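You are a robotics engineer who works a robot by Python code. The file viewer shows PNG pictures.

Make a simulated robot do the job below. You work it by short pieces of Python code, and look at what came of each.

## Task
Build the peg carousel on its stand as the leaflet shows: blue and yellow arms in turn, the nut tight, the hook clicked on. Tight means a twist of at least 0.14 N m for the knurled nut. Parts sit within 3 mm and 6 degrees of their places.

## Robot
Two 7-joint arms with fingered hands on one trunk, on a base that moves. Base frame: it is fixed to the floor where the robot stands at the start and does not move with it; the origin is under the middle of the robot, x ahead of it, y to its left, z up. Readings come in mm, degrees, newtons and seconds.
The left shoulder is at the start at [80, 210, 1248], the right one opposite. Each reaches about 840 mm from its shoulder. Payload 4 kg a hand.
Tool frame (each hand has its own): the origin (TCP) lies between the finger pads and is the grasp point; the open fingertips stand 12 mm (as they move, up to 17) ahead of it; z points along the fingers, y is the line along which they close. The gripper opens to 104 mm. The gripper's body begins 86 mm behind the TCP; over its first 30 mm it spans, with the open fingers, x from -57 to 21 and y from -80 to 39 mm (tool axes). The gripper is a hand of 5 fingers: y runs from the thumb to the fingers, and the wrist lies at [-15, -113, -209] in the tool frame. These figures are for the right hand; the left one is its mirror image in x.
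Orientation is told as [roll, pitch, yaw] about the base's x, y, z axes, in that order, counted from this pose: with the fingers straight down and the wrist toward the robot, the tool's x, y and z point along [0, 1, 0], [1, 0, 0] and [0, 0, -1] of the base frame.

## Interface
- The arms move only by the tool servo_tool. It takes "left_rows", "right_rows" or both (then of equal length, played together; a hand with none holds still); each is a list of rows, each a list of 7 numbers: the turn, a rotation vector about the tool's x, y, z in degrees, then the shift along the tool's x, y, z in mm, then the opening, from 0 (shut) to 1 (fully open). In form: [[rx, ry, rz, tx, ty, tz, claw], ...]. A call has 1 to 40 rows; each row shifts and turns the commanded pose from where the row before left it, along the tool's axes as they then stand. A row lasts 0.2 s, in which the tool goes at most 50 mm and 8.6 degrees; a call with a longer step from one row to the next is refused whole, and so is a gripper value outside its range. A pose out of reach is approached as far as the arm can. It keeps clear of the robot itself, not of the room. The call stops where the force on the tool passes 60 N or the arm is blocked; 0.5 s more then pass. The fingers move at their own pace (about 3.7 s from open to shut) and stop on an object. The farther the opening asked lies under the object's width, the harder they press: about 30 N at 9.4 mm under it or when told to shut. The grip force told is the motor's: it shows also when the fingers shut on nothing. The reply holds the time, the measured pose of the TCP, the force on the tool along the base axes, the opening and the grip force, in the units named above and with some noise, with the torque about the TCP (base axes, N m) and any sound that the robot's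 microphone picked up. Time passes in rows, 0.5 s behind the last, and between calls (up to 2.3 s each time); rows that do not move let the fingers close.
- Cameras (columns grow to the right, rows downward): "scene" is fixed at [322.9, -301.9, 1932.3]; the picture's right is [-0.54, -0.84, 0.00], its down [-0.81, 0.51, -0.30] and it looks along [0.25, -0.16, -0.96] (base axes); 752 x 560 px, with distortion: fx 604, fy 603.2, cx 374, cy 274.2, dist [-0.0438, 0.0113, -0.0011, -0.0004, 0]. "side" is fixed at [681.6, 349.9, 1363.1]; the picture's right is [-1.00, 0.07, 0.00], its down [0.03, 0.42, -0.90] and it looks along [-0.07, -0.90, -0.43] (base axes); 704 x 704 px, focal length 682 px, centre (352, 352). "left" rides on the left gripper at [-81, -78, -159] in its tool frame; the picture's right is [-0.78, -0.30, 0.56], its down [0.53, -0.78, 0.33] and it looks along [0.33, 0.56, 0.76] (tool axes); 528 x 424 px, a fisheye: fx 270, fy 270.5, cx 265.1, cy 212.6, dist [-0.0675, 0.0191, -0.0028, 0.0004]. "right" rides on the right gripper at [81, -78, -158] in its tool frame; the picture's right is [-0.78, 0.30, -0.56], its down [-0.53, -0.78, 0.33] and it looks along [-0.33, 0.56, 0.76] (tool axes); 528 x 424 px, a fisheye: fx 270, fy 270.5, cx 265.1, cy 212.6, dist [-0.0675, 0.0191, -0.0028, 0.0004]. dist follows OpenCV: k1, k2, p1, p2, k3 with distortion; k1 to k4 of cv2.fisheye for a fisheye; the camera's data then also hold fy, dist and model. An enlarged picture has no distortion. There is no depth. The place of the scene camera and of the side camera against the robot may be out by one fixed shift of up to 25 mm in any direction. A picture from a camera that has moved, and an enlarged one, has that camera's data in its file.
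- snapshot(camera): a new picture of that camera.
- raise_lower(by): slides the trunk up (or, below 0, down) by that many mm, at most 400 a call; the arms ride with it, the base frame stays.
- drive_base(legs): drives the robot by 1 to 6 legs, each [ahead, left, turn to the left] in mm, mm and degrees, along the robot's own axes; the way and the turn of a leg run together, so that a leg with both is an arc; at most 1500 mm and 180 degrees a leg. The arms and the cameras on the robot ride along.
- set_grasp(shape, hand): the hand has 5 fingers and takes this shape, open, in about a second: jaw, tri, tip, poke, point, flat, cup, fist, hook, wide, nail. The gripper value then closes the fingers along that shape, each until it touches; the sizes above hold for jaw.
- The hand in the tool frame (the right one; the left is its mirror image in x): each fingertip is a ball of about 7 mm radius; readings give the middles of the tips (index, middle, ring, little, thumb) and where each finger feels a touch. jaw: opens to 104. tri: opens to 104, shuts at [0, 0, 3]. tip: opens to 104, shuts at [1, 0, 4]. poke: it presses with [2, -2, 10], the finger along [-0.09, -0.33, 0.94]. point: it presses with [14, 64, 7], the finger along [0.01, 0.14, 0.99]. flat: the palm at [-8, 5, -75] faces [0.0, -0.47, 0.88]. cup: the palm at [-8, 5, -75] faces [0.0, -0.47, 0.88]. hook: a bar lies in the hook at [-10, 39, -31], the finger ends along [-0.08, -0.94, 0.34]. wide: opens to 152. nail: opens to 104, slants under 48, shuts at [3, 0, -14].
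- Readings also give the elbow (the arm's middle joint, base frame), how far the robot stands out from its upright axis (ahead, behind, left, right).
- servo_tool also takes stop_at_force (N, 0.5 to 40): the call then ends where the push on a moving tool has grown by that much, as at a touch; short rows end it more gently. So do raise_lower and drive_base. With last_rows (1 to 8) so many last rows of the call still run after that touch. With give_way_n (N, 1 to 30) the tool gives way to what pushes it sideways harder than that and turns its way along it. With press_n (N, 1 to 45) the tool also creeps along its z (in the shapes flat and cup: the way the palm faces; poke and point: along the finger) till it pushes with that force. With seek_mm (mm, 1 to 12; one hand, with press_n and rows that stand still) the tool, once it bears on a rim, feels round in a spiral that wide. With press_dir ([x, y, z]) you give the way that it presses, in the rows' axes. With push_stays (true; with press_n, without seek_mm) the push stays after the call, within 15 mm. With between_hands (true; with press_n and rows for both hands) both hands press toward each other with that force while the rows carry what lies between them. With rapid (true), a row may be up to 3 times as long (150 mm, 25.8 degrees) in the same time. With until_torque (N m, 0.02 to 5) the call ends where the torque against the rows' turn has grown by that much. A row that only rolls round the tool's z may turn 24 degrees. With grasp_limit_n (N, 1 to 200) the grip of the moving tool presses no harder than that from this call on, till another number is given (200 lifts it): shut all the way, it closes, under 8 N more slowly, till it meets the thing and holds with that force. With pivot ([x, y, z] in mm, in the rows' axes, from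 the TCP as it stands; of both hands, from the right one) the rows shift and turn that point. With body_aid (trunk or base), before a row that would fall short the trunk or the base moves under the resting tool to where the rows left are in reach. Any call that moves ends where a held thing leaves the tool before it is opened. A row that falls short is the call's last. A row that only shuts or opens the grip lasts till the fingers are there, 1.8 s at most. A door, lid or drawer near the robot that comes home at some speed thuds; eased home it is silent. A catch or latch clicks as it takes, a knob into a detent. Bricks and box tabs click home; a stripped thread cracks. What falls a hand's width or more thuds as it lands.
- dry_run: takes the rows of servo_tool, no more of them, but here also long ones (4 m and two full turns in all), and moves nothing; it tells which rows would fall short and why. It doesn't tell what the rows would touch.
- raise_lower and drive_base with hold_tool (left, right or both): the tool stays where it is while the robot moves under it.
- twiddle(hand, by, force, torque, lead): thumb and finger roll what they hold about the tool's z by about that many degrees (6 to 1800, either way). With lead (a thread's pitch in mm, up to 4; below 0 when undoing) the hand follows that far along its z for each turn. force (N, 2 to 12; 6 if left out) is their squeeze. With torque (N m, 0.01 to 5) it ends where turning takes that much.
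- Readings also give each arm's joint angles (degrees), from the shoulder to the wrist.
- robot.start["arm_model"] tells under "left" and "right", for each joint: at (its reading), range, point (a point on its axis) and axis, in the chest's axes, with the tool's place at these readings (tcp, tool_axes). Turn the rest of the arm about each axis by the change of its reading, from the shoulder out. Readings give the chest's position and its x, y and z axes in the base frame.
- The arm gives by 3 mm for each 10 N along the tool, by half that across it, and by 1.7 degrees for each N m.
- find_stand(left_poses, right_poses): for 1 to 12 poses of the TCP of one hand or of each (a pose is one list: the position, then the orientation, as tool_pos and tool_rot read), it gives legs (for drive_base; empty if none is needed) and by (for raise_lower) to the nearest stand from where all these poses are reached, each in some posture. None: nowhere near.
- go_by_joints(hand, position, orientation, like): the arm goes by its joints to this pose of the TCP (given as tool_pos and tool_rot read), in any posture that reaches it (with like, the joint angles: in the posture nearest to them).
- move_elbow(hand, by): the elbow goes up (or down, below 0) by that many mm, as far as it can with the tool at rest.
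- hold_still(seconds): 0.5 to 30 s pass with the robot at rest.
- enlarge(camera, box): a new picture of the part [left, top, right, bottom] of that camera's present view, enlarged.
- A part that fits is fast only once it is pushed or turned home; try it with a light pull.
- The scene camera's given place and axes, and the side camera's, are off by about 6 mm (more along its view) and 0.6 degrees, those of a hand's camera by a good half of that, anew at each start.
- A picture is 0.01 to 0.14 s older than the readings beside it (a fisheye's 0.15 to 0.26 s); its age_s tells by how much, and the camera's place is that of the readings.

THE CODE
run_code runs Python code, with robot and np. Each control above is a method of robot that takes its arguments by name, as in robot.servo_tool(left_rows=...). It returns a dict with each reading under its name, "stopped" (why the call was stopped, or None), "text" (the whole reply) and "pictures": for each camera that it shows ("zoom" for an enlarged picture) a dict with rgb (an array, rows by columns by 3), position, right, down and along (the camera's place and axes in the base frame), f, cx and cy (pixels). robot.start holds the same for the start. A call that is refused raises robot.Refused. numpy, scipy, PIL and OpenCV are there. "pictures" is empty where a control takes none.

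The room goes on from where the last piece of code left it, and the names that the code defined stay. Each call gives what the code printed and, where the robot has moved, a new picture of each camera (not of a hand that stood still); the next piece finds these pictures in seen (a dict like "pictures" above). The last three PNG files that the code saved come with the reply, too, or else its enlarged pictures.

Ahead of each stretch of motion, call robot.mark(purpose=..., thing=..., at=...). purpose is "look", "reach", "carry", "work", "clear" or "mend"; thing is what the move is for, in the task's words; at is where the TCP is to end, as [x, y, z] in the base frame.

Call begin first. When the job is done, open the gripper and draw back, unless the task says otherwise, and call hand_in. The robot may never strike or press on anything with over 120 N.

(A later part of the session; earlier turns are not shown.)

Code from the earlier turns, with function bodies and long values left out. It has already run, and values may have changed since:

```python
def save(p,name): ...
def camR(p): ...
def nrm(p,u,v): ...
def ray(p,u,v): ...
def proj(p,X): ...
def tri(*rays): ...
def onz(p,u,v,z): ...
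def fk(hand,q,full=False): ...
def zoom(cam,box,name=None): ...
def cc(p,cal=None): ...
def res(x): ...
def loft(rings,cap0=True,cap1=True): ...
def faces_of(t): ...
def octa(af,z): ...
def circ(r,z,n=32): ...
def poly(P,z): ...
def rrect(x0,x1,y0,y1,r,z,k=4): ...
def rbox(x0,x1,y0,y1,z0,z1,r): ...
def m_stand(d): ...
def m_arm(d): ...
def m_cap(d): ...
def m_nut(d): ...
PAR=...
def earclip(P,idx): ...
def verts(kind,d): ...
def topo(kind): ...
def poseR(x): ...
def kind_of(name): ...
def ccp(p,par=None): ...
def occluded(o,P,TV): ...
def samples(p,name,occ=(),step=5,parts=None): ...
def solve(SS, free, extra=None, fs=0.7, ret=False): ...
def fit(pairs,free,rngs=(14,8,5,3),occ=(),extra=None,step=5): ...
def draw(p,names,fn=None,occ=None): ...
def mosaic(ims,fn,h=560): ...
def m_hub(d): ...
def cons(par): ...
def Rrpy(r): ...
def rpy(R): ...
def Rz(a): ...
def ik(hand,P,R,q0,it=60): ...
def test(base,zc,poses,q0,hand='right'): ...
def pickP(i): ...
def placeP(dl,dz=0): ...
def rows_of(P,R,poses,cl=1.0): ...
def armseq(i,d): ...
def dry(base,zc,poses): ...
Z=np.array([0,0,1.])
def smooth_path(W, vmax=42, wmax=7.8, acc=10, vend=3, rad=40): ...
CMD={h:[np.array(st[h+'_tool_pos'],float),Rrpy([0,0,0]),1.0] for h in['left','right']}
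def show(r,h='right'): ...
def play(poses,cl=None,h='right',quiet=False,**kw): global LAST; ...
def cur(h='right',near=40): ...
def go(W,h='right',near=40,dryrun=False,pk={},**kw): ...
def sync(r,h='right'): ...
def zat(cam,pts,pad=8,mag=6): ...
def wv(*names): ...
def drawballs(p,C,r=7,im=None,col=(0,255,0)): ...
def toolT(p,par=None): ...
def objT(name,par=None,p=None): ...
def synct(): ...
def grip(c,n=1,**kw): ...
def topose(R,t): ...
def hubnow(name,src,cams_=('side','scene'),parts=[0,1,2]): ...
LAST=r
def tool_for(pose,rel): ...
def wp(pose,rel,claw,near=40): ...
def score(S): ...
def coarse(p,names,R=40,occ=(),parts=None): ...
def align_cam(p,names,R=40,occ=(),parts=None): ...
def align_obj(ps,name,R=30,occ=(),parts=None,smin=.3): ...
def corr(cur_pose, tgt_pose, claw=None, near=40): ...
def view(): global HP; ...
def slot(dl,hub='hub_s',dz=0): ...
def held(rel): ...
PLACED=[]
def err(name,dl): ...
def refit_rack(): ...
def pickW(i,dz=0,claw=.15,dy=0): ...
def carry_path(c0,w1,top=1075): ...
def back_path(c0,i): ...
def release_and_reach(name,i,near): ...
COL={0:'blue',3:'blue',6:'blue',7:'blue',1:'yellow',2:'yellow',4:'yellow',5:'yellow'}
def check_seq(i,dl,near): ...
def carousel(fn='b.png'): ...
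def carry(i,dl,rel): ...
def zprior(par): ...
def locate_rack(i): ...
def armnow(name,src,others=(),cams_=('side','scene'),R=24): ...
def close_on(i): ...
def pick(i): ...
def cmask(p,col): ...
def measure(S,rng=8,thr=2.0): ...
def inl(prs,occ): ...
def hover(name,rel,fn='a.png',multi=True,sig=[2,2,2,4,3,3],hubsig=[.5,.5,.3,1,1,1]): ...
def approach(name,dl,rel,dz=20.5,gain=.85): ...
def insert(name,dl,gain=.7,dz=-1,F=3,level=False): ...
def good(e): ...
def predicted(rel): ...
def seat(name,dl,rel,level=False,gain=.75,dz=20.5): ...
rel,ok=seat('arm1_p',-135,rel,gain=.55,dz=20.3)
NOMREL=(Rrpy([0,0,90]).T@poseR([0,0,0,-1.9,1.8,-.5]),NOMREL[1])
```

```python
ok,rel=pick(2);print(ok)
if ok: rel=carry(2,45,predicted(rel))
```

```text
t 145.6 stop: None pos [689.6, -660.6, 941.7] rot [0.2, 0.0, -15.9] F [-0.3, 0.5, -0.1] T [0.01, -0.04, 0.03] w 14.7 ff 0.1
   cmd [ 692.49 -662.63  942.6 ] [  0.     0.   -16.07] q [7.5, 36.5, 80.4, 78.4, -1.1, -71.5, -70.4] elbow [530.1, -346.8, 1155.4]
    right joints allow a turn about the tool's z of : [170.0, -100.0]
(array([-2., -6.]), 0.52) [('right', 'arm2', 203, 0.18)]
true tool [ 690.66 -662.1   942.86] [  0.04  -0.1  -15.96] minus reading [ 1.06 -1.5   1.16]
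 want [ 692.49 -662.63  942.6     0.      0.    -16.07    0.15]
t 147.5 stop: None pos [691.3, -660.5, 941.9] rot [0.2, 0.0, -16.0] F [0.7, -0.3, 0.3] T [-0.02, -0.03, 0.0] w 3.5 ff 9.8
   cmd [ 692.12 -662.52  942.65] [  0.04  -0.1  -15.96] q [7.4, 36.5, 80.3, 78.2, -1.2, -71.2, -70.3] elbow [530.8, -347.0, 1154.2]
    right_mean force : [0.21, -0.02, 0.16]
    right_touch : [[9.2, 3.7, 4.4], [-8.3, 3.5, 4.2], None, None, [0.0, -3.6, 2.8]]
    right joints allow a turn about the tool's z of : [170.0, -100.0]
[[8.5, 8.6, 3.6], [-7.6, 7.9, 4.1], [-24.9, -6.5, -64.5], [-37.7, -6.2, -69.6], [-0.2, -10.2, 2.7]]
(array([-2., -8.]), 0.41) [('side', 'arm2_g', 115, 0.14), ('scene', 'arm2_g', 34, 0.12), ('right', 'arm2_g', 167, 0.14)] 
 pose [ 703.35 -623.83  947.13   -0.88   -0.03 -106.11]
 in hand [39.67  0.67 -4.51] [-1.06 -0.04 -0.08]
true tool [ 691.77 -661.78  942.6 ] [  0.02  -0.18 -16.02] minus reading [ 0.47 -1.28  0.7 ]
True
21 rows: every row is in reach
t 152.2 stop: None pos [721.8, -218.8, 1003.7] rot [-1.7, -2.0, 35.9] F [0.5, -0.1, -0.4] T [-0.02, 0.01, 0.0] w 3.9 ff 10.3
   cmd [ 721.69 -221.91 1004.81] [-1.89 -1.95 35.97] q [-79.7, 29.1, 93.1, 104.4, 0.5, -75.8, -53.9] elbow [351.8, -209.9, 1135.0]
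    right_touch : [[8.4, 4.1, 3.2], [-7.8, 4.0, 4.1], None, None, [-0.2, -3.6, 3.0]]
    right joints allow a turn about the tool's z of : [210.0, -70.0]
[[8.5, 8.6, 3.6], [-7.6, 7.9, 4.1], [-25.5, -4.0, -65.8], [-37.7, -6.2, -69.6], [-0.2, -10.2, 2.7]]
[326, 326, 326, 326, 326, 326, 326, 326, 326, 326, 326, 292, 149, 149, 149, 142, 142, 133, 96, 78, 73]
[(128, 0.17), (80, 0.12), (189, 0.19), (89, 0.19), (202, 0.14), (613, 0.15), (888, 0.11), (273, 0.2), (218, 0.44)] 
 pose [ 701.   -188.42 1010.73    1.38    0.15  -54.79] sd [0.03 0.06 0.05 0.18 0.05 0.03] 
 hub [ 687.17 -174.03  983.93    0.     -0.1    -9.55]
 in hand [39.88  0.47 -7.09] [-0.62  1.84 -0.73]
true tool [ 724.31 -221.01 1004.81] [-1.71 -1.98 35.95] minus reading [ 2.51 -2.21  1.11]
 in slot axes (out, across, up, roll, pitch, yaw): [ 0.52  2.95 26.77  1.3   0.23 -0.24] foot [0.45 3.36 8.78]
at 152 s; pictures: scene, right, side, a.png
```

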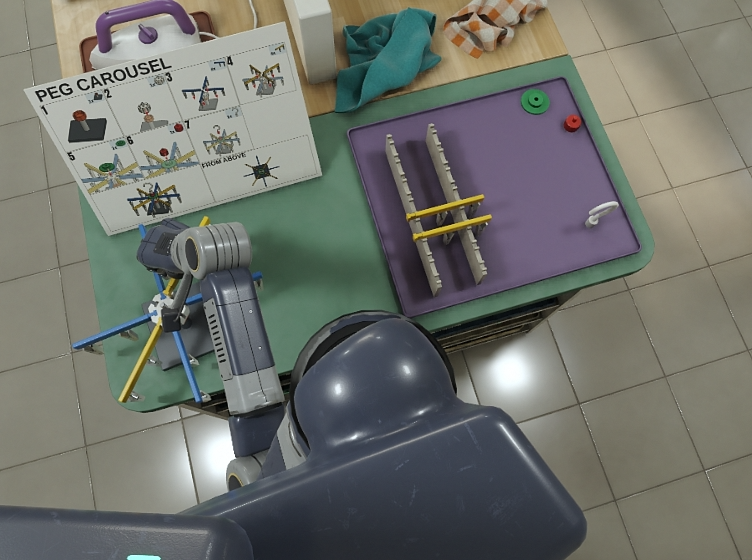

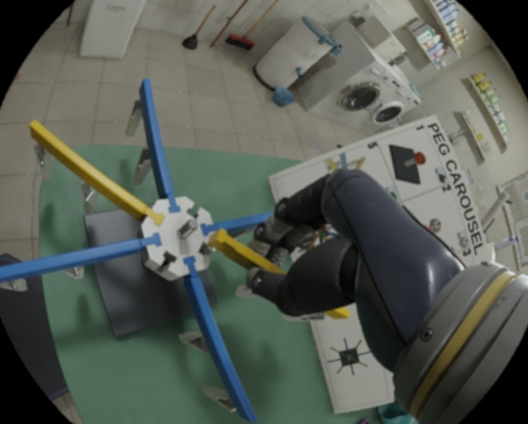

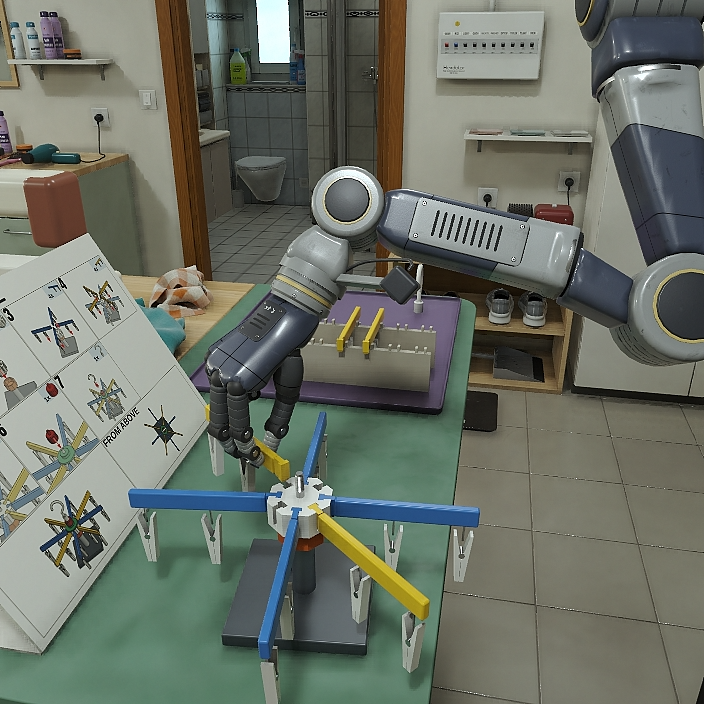

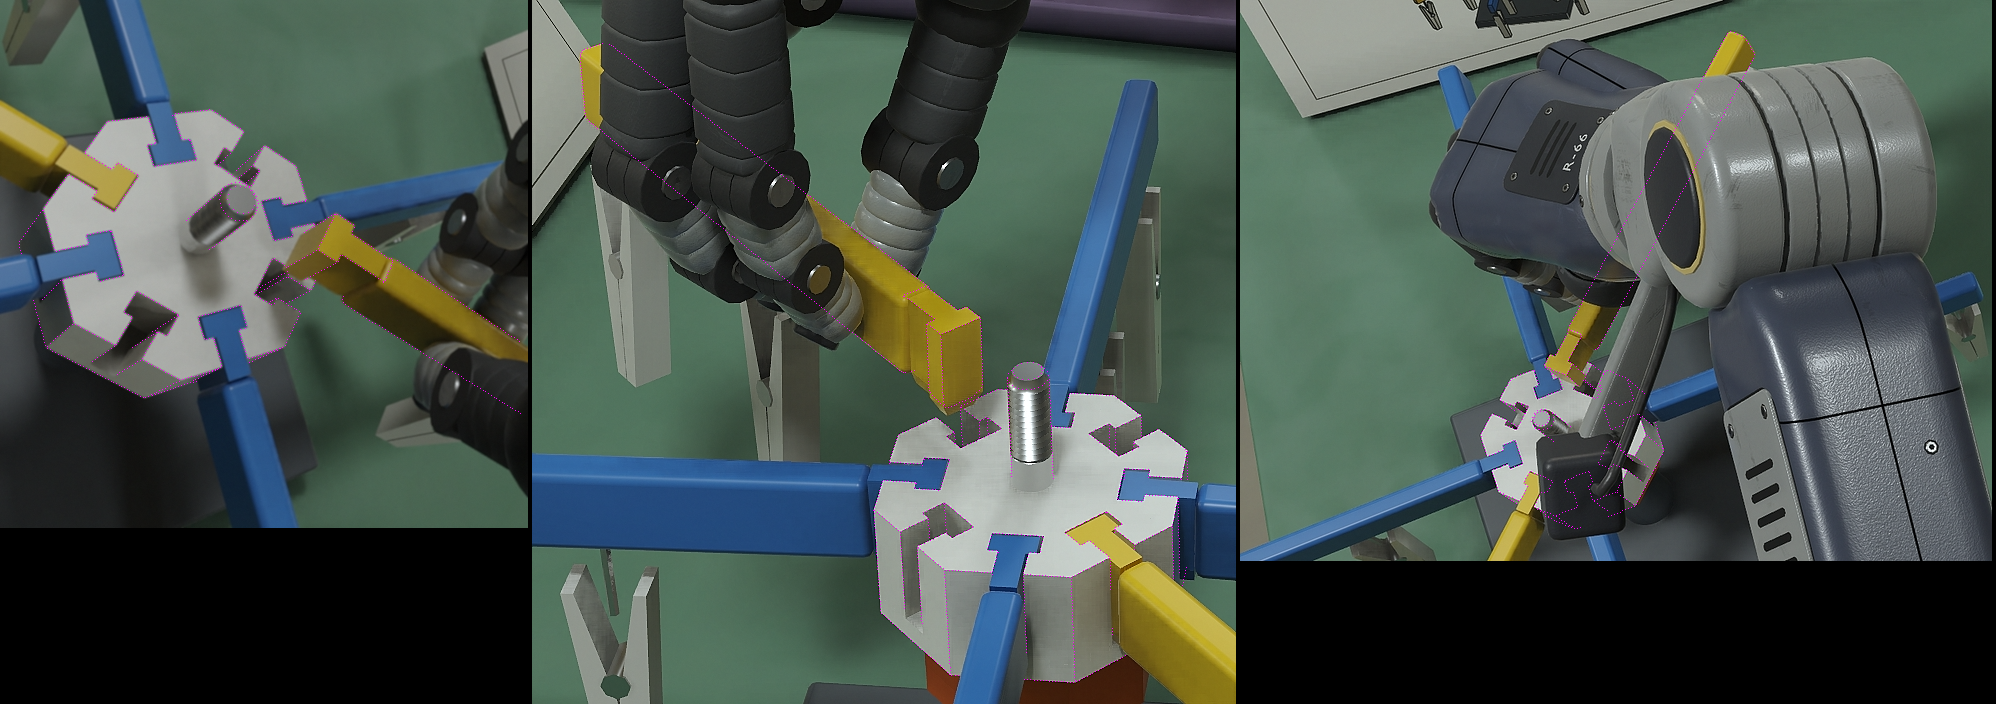

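```python
rel,ok=seat('arm2_p',45,rel);print(ok)
```

```text
t 153.3 stop: None pos [719.6, -221.5, 997.8] rot [-2.1, -0.8, 36.4] F [0.3, -0.8, 0.2] T [0.01, 0.04, -0.01] w 3.9 ff 10.7
   cmd [ 722.33 -221.98  998.69] [-1.92 -0.67 36.19] q [-79.7, 28.7, 92.6, 103.6, -0.6, -75.7, -53.8] elbow [349.7, -209.8, 1137.4]
    right_touch : [[8.6, 3.7, 4.2], [-8.2, 4.5, 3.7], None, None, [-0.4, -4.2, 4.0]]
    right joints allow a turn about the tool's z of : [210.0, -70.0]
[328, 327]
[(129, 0.14), (80, 0.11), (196, 0.17), (86, 0.18), (204, 0.18), (612, 0.16), (871, 0.11), (271, 0.16), (219, 0.4)] 
 pose [ 699.   -190.4  1004.37    0.07   -0.36  -54.31] sd [0.03 0.06 0.05 0.18 0.05 0.03] 
 hub [ 687.18 -174.03  983.93   -0.     -0.1    -9.55]
 in hand [39.89  0.41 -7.19] [-0.58  1.85 -0.72]
true tool [ 722.55 -222.9   998.72] [-2.22 -0.62 36.43] minus reading [ 2.95 -1.4   0.92]
 in slot axes (out, across, up, roll, pitch, yaw): [ 0.96  0.16 20.41 -0.   -0.28  0.25] foot [1.05 0.16 2.41]
t 155.7 stop: None pos [719.2, -220.9, 974.9] rot [-1.7, -0.4, 35.9] F [-0.7, 0.2, 1.8] T [0.02, 0.0, 0.02] w 3.9 ff 10.0
   cmd [ 722.05 -222.6   977.11] [-1.93 -0.63 36.18] q [-81.7, 27.3, 95.3, 100.5, 1.1, -72.0, -53.7] elbow [347.8, -213.5, 1131.9]
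    right_touch : [[9.6, 3.6, 3.7], [-6.8, 4.7, 4.0], None, None, [0.7, -4.2, 2.6]]
    right joints allow a turn about the tool's z of : [210.0, -80.0]
[[8.5, 8.6, 3.6], [-7.6, 7.9, 4.1], [-25.5, -4.0, -65.8], [-37.7, -6.2, -69.6], [0.7, -10.4, 2.8]]
[203, 203, 202, 201, 200, 200, 200, 199, 199, 196, 192, 190, 129, 116, 116, 115, 80, 80, 67, 51, 49]
[(99, 0.3), (80, 0.36), (106, 0.18), (72, 0.23), (100, 0.14), (715, 0.15), (868, 0.1), (313, 0.22), (219, 0.52)] 
 pose [ 698.5  -190.24  983.54   -0.19    1.03  -55.08] sd [0.05 0.08 0.06 0.29 0.06 0.04] 
 hub [ 687.18 -174.34  983.91    0.1    -0.01   -9.58]
 in hand [39.81  0.8  -7.51] [-0.6   2.76 -1.04]
true tool [ 721.39 -223.08  977.23] [-1.73 -0.38 35.96] minus reading [ 2.19 -2.18  2.33]
 in slot axes (out, across, up, roll, pitch, yaw): [ 0.27  0.02 -0.34 -0.26  0.97 -0.5 ] foot [ -0.04  -0.06 -18.34]
True
at 156 s; pictures: scene, right, side, a.png
```

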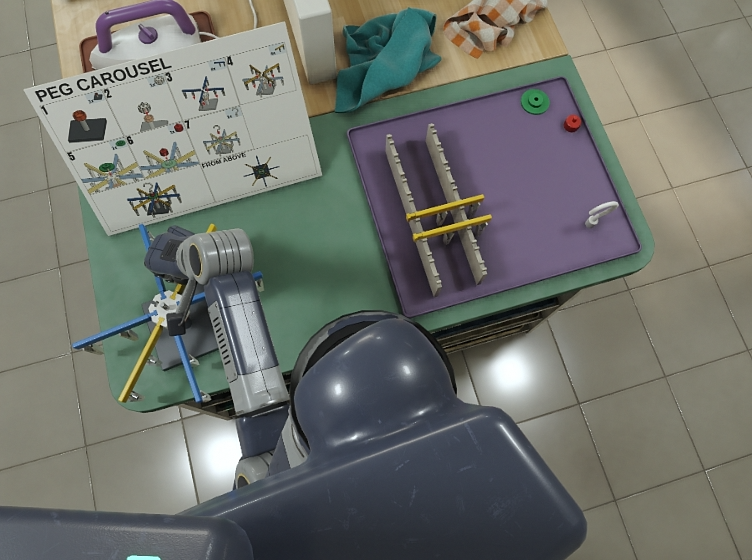

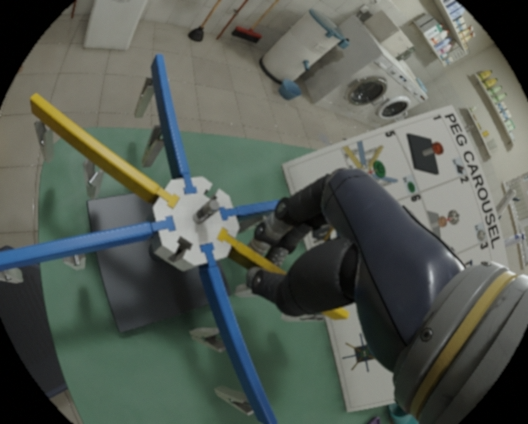

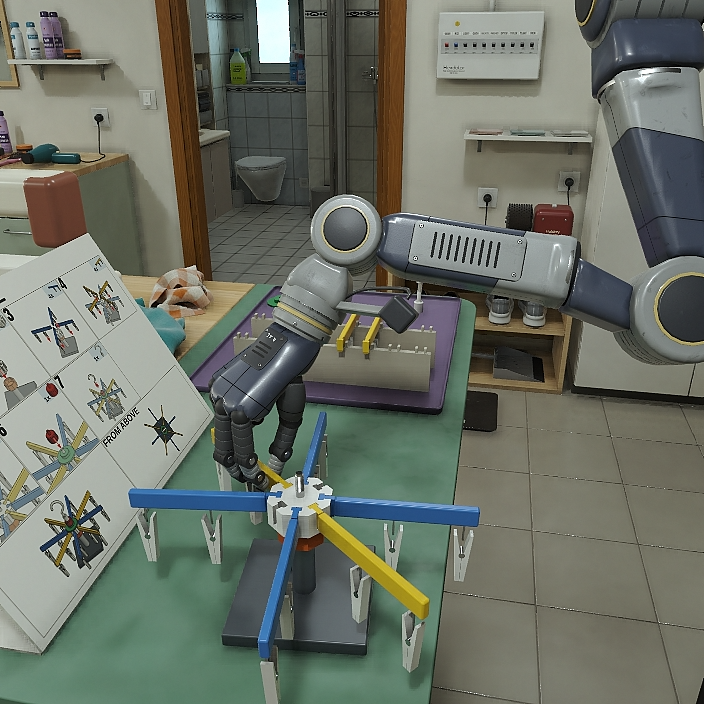

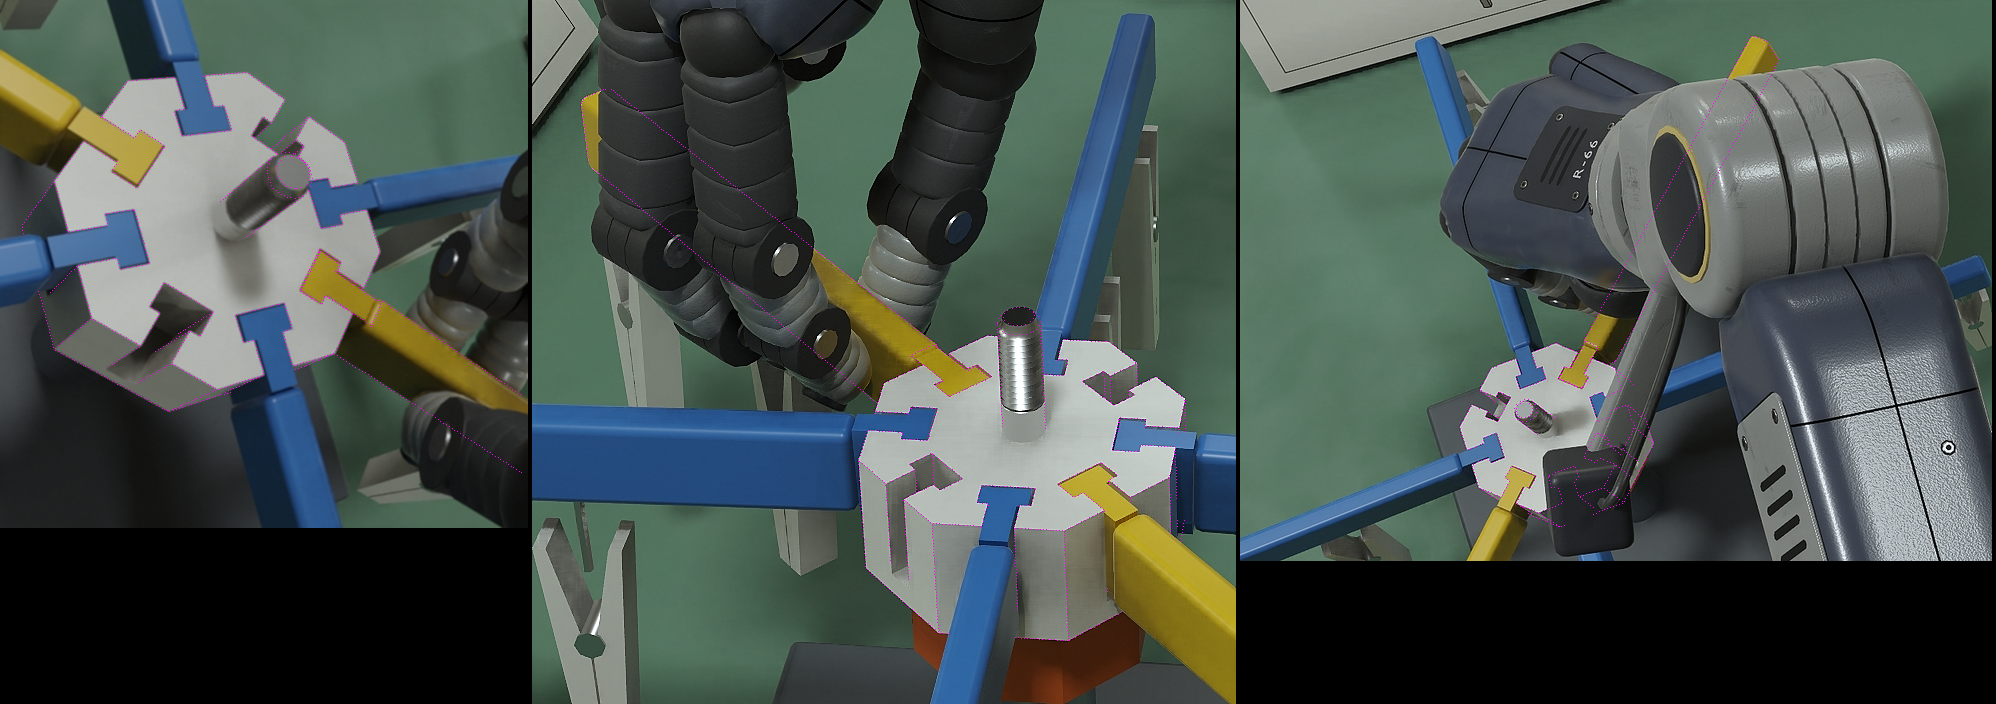

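```python
refit_rack()
feas={d:check_seq(4,d,45) for d in (-45,135)};print(feas)
if any(feas.values()):
    r=release_and_reach('arm2_p',4,45);print(r['right_fingertips'])
    p,ns=locate_rack(4);print(pickW(4,24,dy=-1.5));carousel()
```

```text
16 rows: every row is in reach
19 rows: every row is in reach
{-45: True, 135: True}
17 rows: every row is in reach
t 161.0 stop: None pos [612.0, -637.4, 963.1] rot [0.1, 0.0, -15.7] F [-0.5, -1.0, 0.3] T [0.0, 0.01, 0.01] w 13.9 ff 0.2
   cmd [ 614.14 -640.07  966.6 ] [  0.     0.   -16.07] q [-0.3, 24.1, 85.5, 94.7, 10.4, -82.3, -68.7] elbow [469.9, -328.0, 1122.1]
    right joints allow a turn about the tool's z of : [230.0, -70.0]
[[8.9, 14.5, 4.0], [-8.8, 15.2, 3.5], [-24.4, -6.8, -56.3], [-35.1, -7.5, -63.0], [-0.2, -14.5, 3.5]]
(array([ -2., -10.]), 0.54) [('right', 'arm4', 198, 0.14)]
true tool [ 612.49 -638.99  964.34] [  0.21   0.02 -15.82] minus reading [ 0.49 -1.59  1.24]
[ 614.14 -640.07  966.6     0.      0.    -16.07    0.15]
hub [ 687.14 -174.27  983.95    0.07   -0.03   -9.43]
arm7_p in slot axes (out, across, up, roll, pitch, yaw): [-0.13  0.36 -0.05  0.11  1.75  0.06] foot [ -0.68   0.39 -18.04]
arm6_p in slot axes (out, across, up, roll, pitch, yaw): [-0.14 -0.29 -0.13  0.58  2.15 -0.17] foot [ -0.82  -0.11 -18.12]
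arm3_p in slot axes (out, across, up, roll, pitch, yaw): [-0.06 -0.02 -0.25 -0.26  1.62  0.01] foot [ -0.57  -0.1  -18.24]
arm0_p in slot axes (out, across, up, roll, pitch, yaw): [ 0.51 -0.26 -0.29  0.07  1.64  0.04] foot [ -0.01  -0.24 -18.28]
arm1_p in slot axes (out, across, up, roll, pitch, yaw): [-0.22 -0.38 -0.17 -0.23  1.65  0.09] foot [ -0.74  -0.46 -18.16]
arm2_p in slot axes (out, across, up, roll, pitch, yaw): [-0.01  0.03 -0.2  -0.24  1.57 -0.01] foot [ -0.5   -0.05 -18.19]
at 161 s; pictures: scene, right, side, b.png
```

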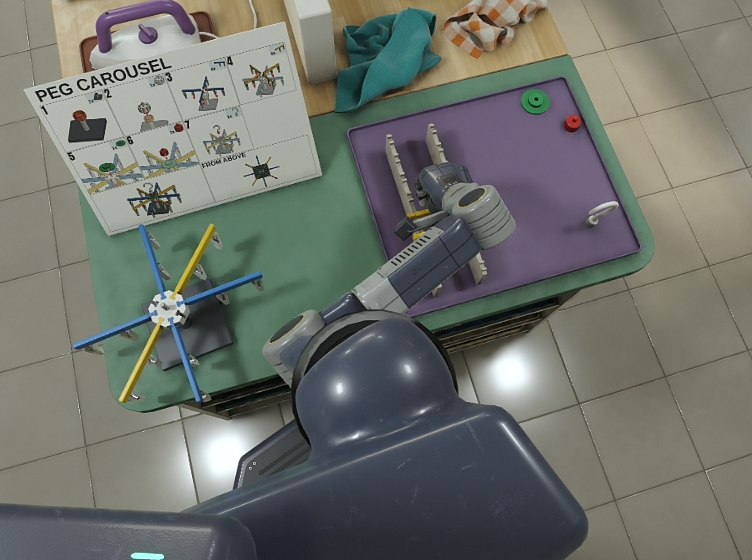

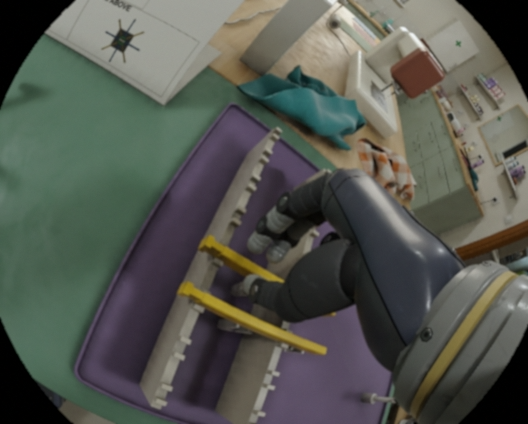

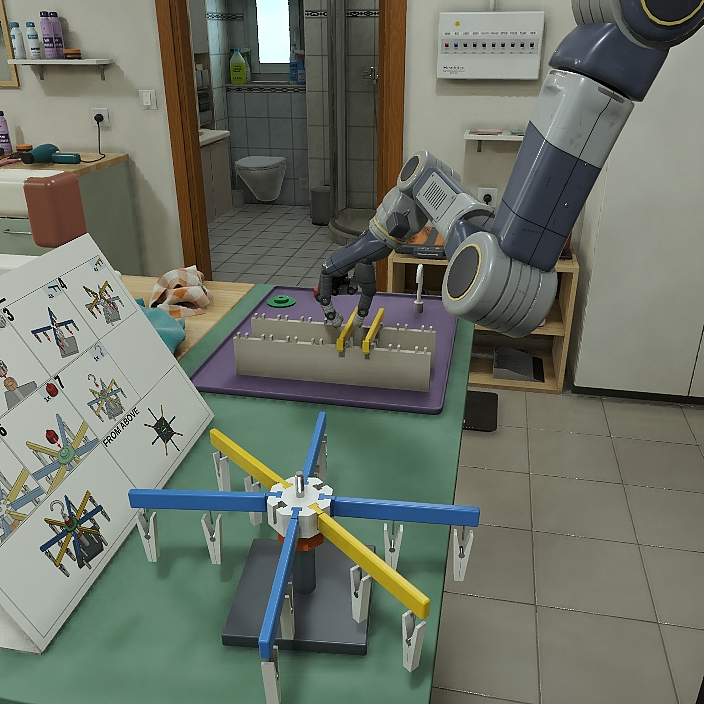

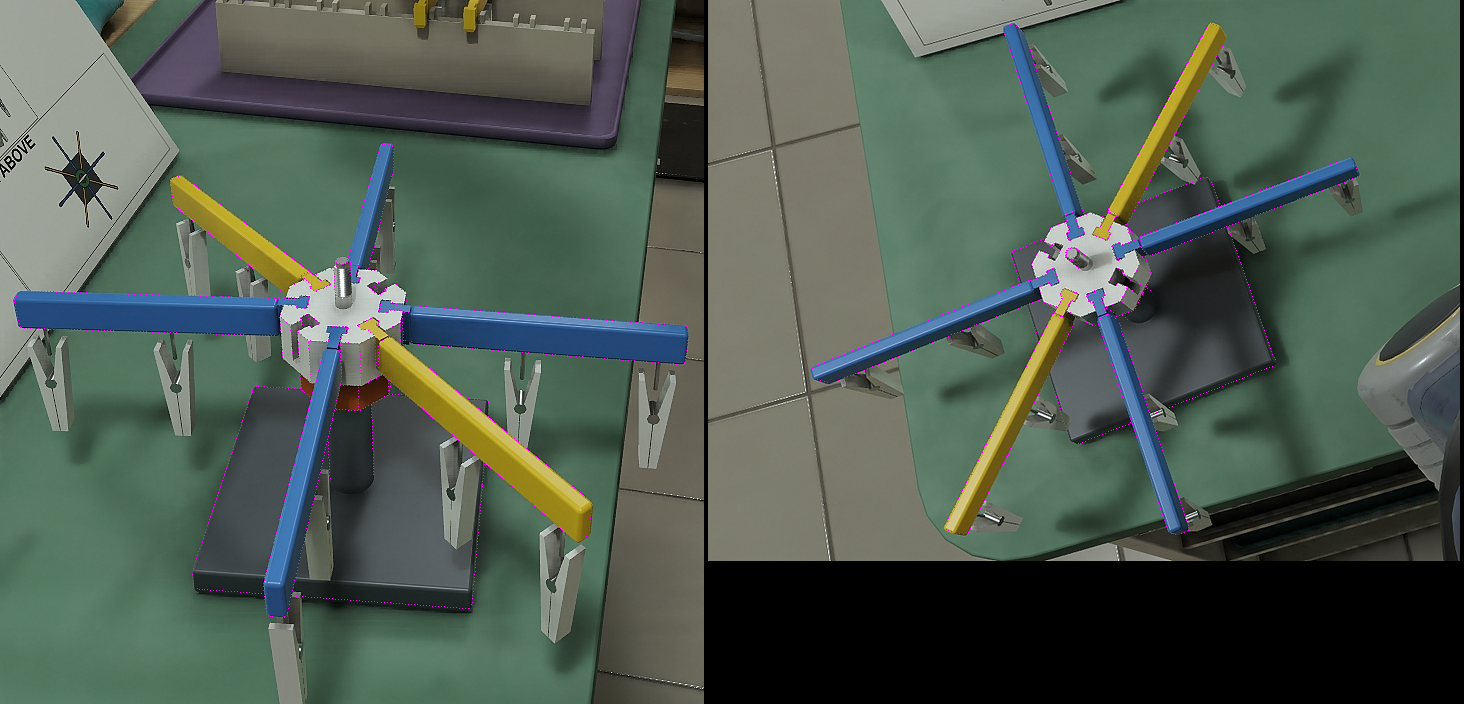

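```python
ok,rel=pick(4);print(ok)
if ok: rel=carry(4,-45,predicted(rel))
```

```text
t 162.6 stop: None pos [615.1, -639.5, 942.3] rot [0.2, -0.1, -16.2] F [0.0, -0.9, 0.5] T [-0.01, 0.01, 0.03] w 13.9 ff 0.1
   cmd [ 615.58 -640.48  942.6 ] [  0.     0.   -16.07] q [-1.0, 23.1, 86.2, 91.0, 11.3, -78.1, -69.1] elbow [468.5, -325.1, 1121.5]
    right joints allow a turn about the tool's z of : [80.0, -120.0]
(array([-2., -6.]), 0.48) [('right', 'arm4', 181, 0.12)]
true tool [ 616.09 -640.99  943.49] [  0.13  -0.12 -16.32] minus reading [ 0.99 -1.49  1.19]
 want [ 615.58 -640.48  942.6     0.      0.    -16.07    0.15]
t 164.8 stop: None pos [613.7, -638.5, 942.1] rot [0.1, -0.1, -16.2] F [0.0, -0.1, -1.0] T [0.01, 0.02, 0.02] w 5.7 ff 10.3
   cmd [ 615.68 -640.58  942.78] [  0.13  -0.12 -16.32] q [-1.5, 23.5, 87.3, 91.2, 11.1, -78.1, -69.7] elbow [468.9, -328.2, 1123.1]
    right_mean force : [-0.16, -0.19, 0.14]
    right_touch : [[7.4, 4.8, 4.1], [-9.3, 5.4, 2.8], None, None, [-0.3, -4.1, 2.4]]
    right joints allow a turn about the tool's z of : [70.0, -120.0]
[[8.1, 8.6, 4.1], [-9.1, 10.6, 2.8], [-25.1, -5.5, -64.7], [-37.6, -5.9, -70.2], [0.6, -8.7, 2.7]]
(array([ 0., -8.]), 0.4) [('side', 'arm4_g', 133, 0.1), ('scene', 'arm4_g', 80, 0.18), ('right', 'arm4_g', 170, 0.15)] 
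 pose [ 627.4  -602.2   947.21   -1.99    0.04 -106.33]
 in hand [39.82  1.56 -4.32] [-2.03 -0.06 -0.03]
true tool [ 614.73 -639.97  942.83] [  0.1   -0.04 -16.31] minus reading [ 1.03 -1.47  0.73]
True
20 rows: every row is in reach
t 169.7 stop: None pos [637.4, -207.8, 1001.0] rot [-1.9, -1.8, -53.8] F [-0.9, -1.0, -0.4] T [-0.03, -0.03, -0.01] w 5.2 ff 9.8
   cmd [ 639.13 -209.03 1004.83] [ -1.75  -1.85 -53.9 ] q [-99.8, 67.3, 112.3, 97.3, -101.8, -53.9, 68.7] elbow [272.8, -88.3, 1287.8]
    right_touch : [[8.1, 3.9, 4.1], [-10.7, 4.6, 2.9], None, None, [-0.1, -3.2, 2.7]]
    right joints allow a turn about the tool's z of : [130.0, -30.0]
[[9.0, 9.2, 4.2], [-9.1, 10.6, 2.8], [-25.1, -5.5, -64.7], [-37.6, -5.9, -70.2], [0.6, -8.7, 2.7]]
[303, 301, 301, 301, 251, 249, 249, 241, 199, 161, 122, 112, 112, 111, 109, 108, 107, 95, 89, 59, 37]
[(133, 0.29), (63, 0.1), (248, 0.11), (78, 0.33), (224, 0.13), (627, 0.16), (858, 0.13), (295, 0.67), (224, 0.42)] 
 pose [ 672.3  -185.25 1006.01   -0.88   -1.25 -142.8 ] sd [0.03 0.12 0.09 0.19 0.06 0.05] 
 hub [ 687.15 -174.31  983.92    0.1    -0.05   -9.39]
 in hand [40.31 -0.03 -5.99] [-2.44  0.46  1.08]
true tool [ 639.73 -209.26 1001.2 ] [ -1.68  -1.59 -53.83] minus reading [ 2.33 -1.46  0.2 ]
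 in slot axes (out, across, up, roll, pitch, yaw): [-0.85  0.23 22.12 -0.85 -1.36  1.59] foot [-0.42 -0.02  4.13]
at 170 s; pictures: scene, right, side, a.png
```

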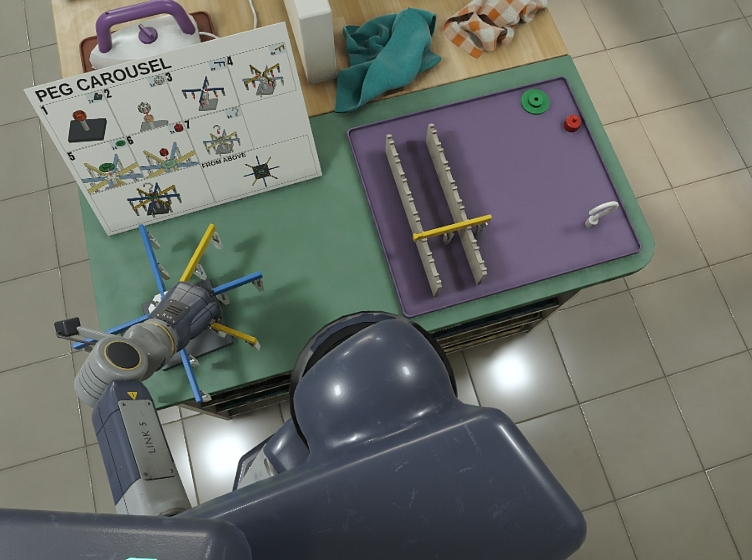

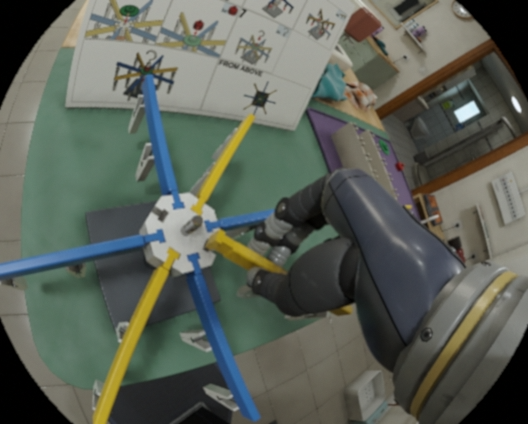

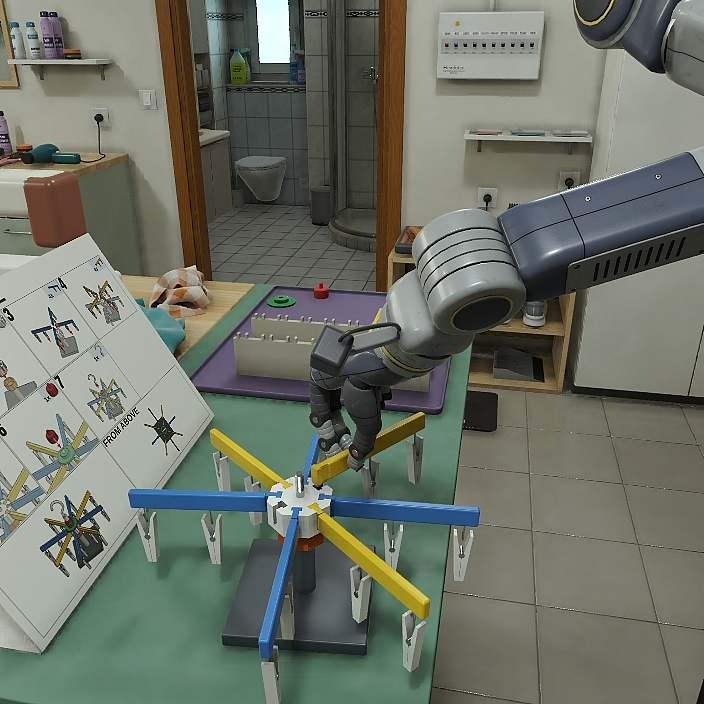

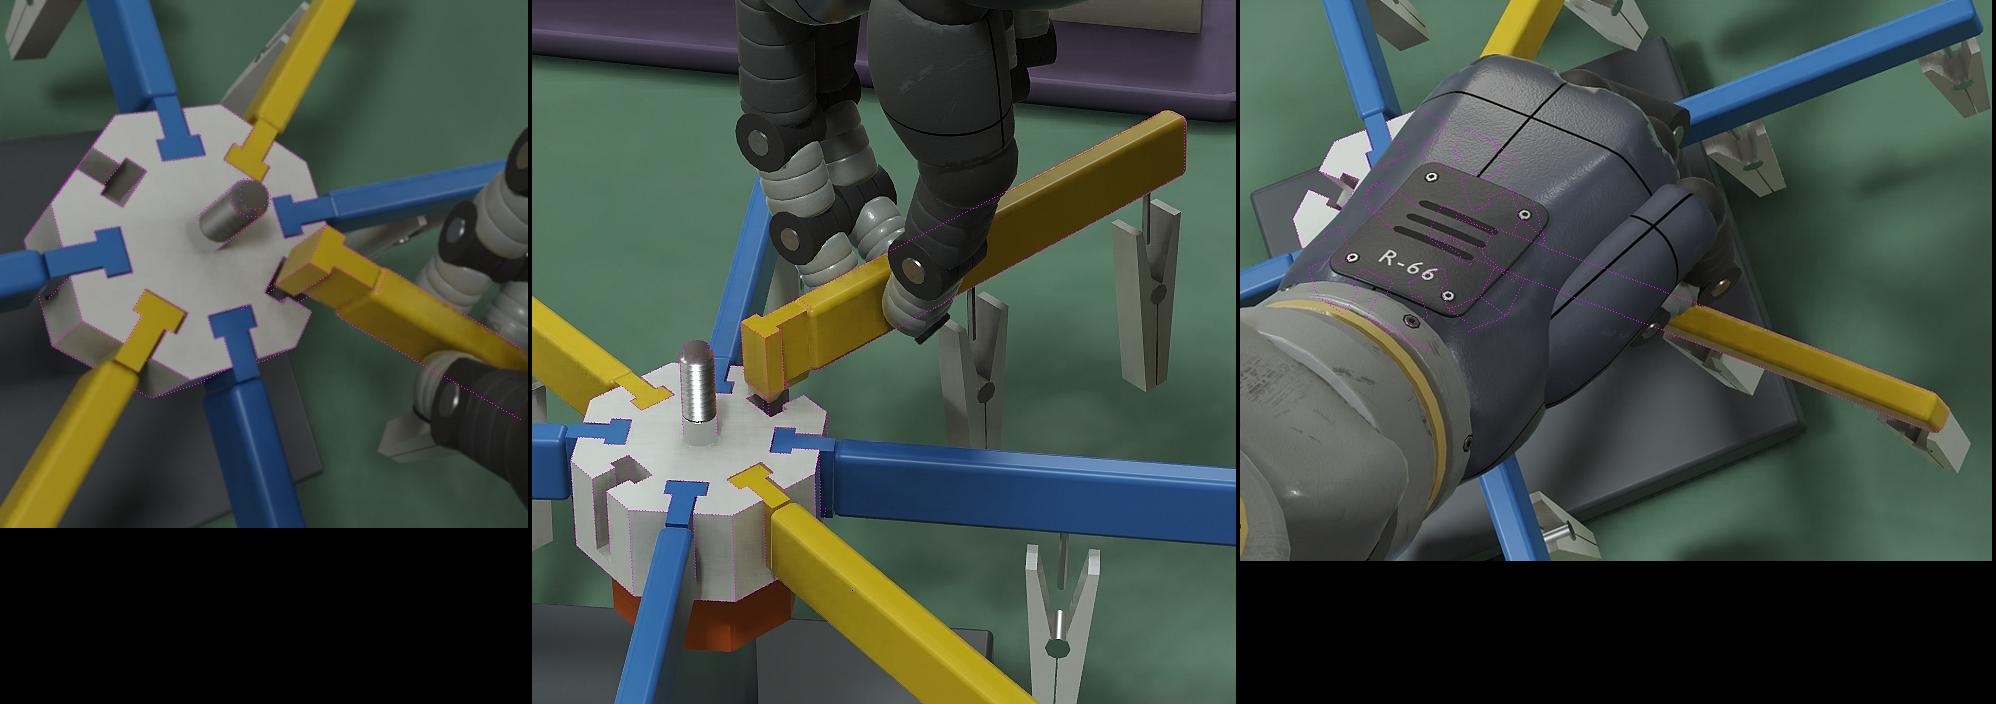

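```python
r=insert('arm4_p',-45,gain=.7);print(r['right_fingertips'])
rel=hover('arm4_p',rel,hubsig=[1,1,.5,2,2,1]);e=err('arm4_p',-45)
```

```text
t 172.5 stop: None pos [638.1, -209.0, 979.2] rot [-0.5, -2.9, -55.5] F [-0.4, -0.5, -0.6] T [0.03, -0.03, 0.03] w 4.9 ff 10.3
   cmd [ 638.67 -208.51  977.11] [ -0.31  -2.41 -55.47] q [-100.8, 63.7, 113.6, 94.0, -101.3, -53.6, 74.9] elbow [267.4, -97.8, 1272.2]
    right_touch : [[7.5, 3.9, 3.9], [-10.1, 3.6, 2.6], None, None, [-0.2, -4.7, 2.5]]
    right joints allow a turn about the tool's z of : [130.0, -10.0]
[[8.6, 7.7, 3.8], [-8.8, 9.1, 3.7], [-25.1, -5.5, -64.7], [-37.6, -5.9, -70.2], [0.6, -8.7, 2.7]]
[203, 201, 199, 199, 186, 182, 180, 180, 179, 161, 158, 151, 144, 130, 91, 89, 87, 86, 83, 79, 41]
[(112, 0.78), (15, 0.51), (166, 0.15), (73, 0.19), (135, 0.16), (645, 0.15), (860, 0.12), (301, 0.26), (209, 0.29)] 
 pose [ 671.43 -184.68  984.39    0.27   -0.5  -143.76] sd [0.07 0.15 0.13 0.27 0.08 0.07] 
 hub [ 687.18 -174.03  983.93    0.08   -0.03   -9.57]
 in hand [40.23 -0.48 -5.18] [-2.34 -0.01  1.81]
true tool [ 638.62 -208.04  979.53] [ -0.41  -2.62 -55.55] minus reading [0.52 0.96 0.33]
 in slot axes (out, across, up, roll, pitch, yaw): [-0.24 -0.46  0.49  0.3  -0.58  0.81] foot [ -0.06  -0.36 -17.51]
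at 173 s; pictures: scene, right, side, a.png
```

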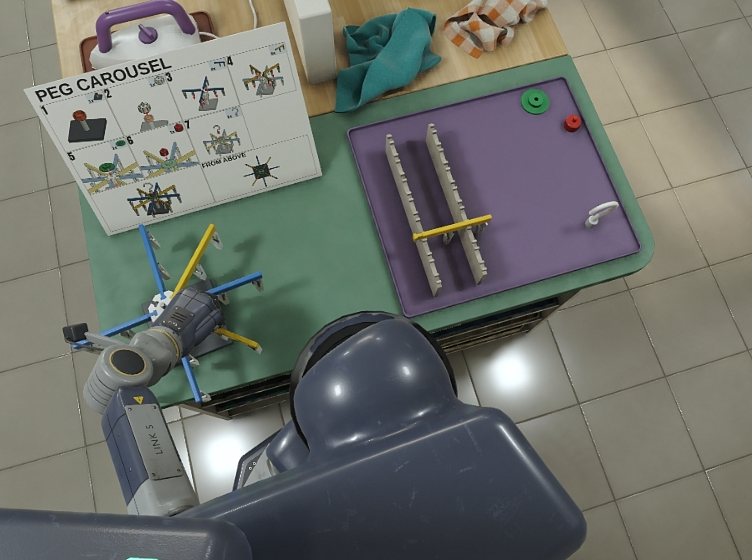

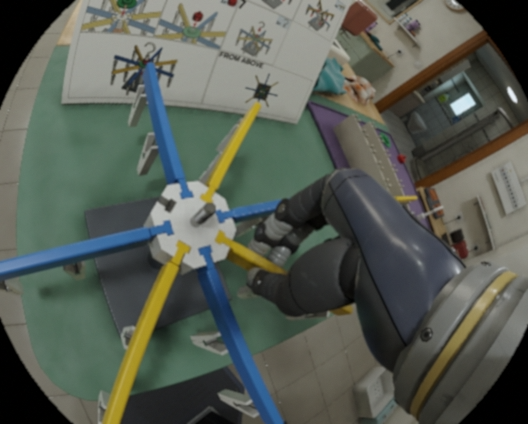

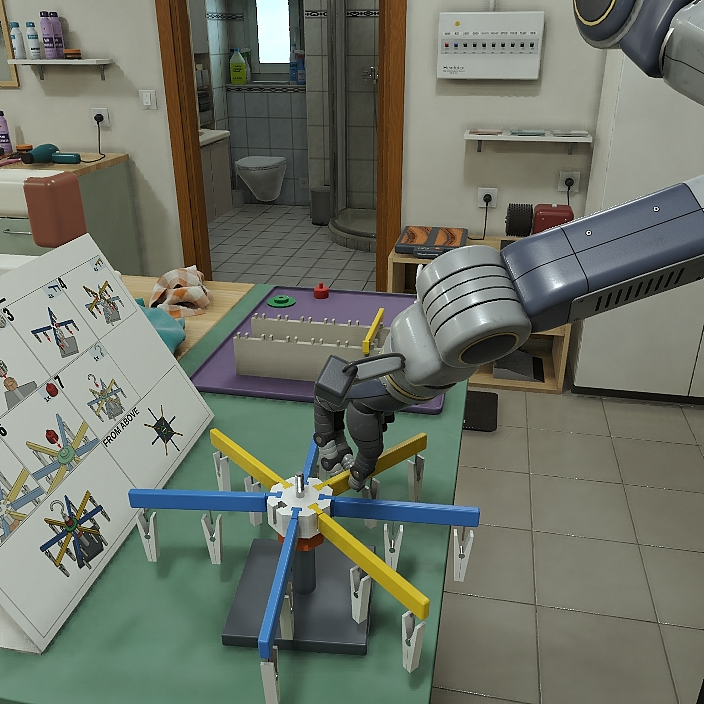

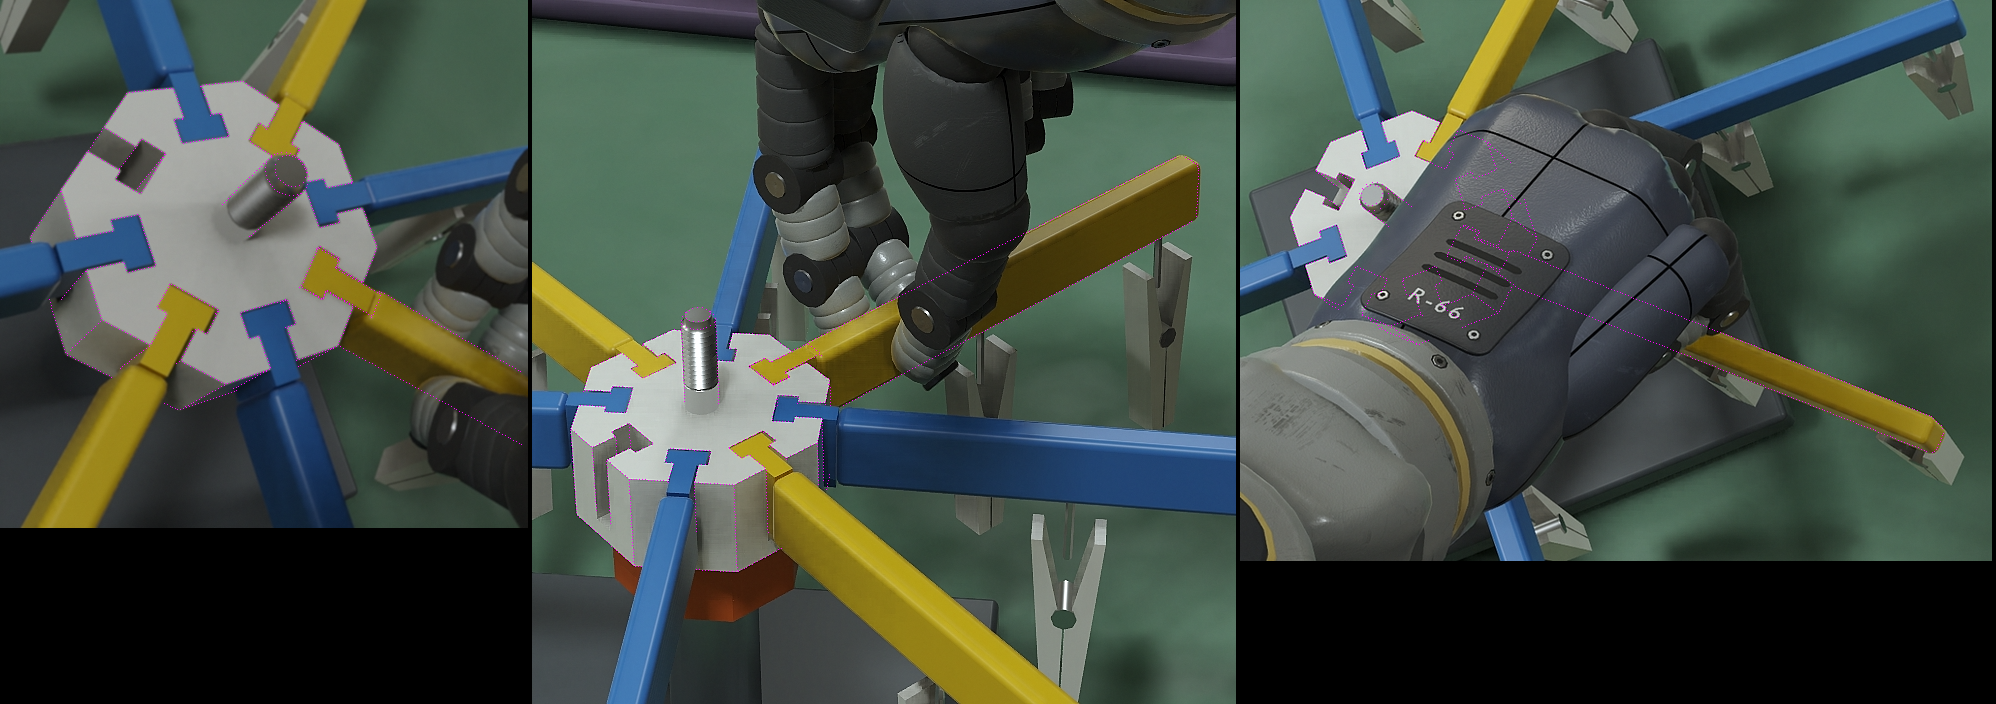

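```python
def release_and_reach(name,i,near,dz=0):
    PLACED.append(name);robot.mark(purpose='clear',thing=COL[int(name[3])]+' arm',at=[*CMD['right'][0][:2].tolist(),1045.])
    P,R,_=CMD['right']
    if dz: play([(P+dz*Z,R)]*2,[0,.15],quiet=True)
    else: grip(.15,quiet=True)
    W,pk=back_path(cur(near=near),i)
    assert go(W,dryrun=True,pk=pk,near=near)
    robot.mark(purpose='reach',thing=COL[i]+' arm',at=pickW(i)[:3].tolist())
    return go(W,pk=pk,near=near)
refit_rack()
if check_seq(5,135,-45):
    r=release_and_reach('arm4_p',5,-45,-1.2);print(r['right_fingertips'])
    p,ns=locate_rack(5);print(pickW(5,24,dy=-1.5));carousel()
```

```text
19 rows: right hand would fall short: row 15, 16, 17, 18, 19 (row 15: joint 1 at its end (1 is at the shoulder); short by 58.0 mm and 16.0 degrees; another posture of the arm reaches the last pose; with body_aid the robot looks for a place from which the rows are in reach)
at 173 s; pictures: scene, side, 566_zoom.png, 567_zoom.png
```

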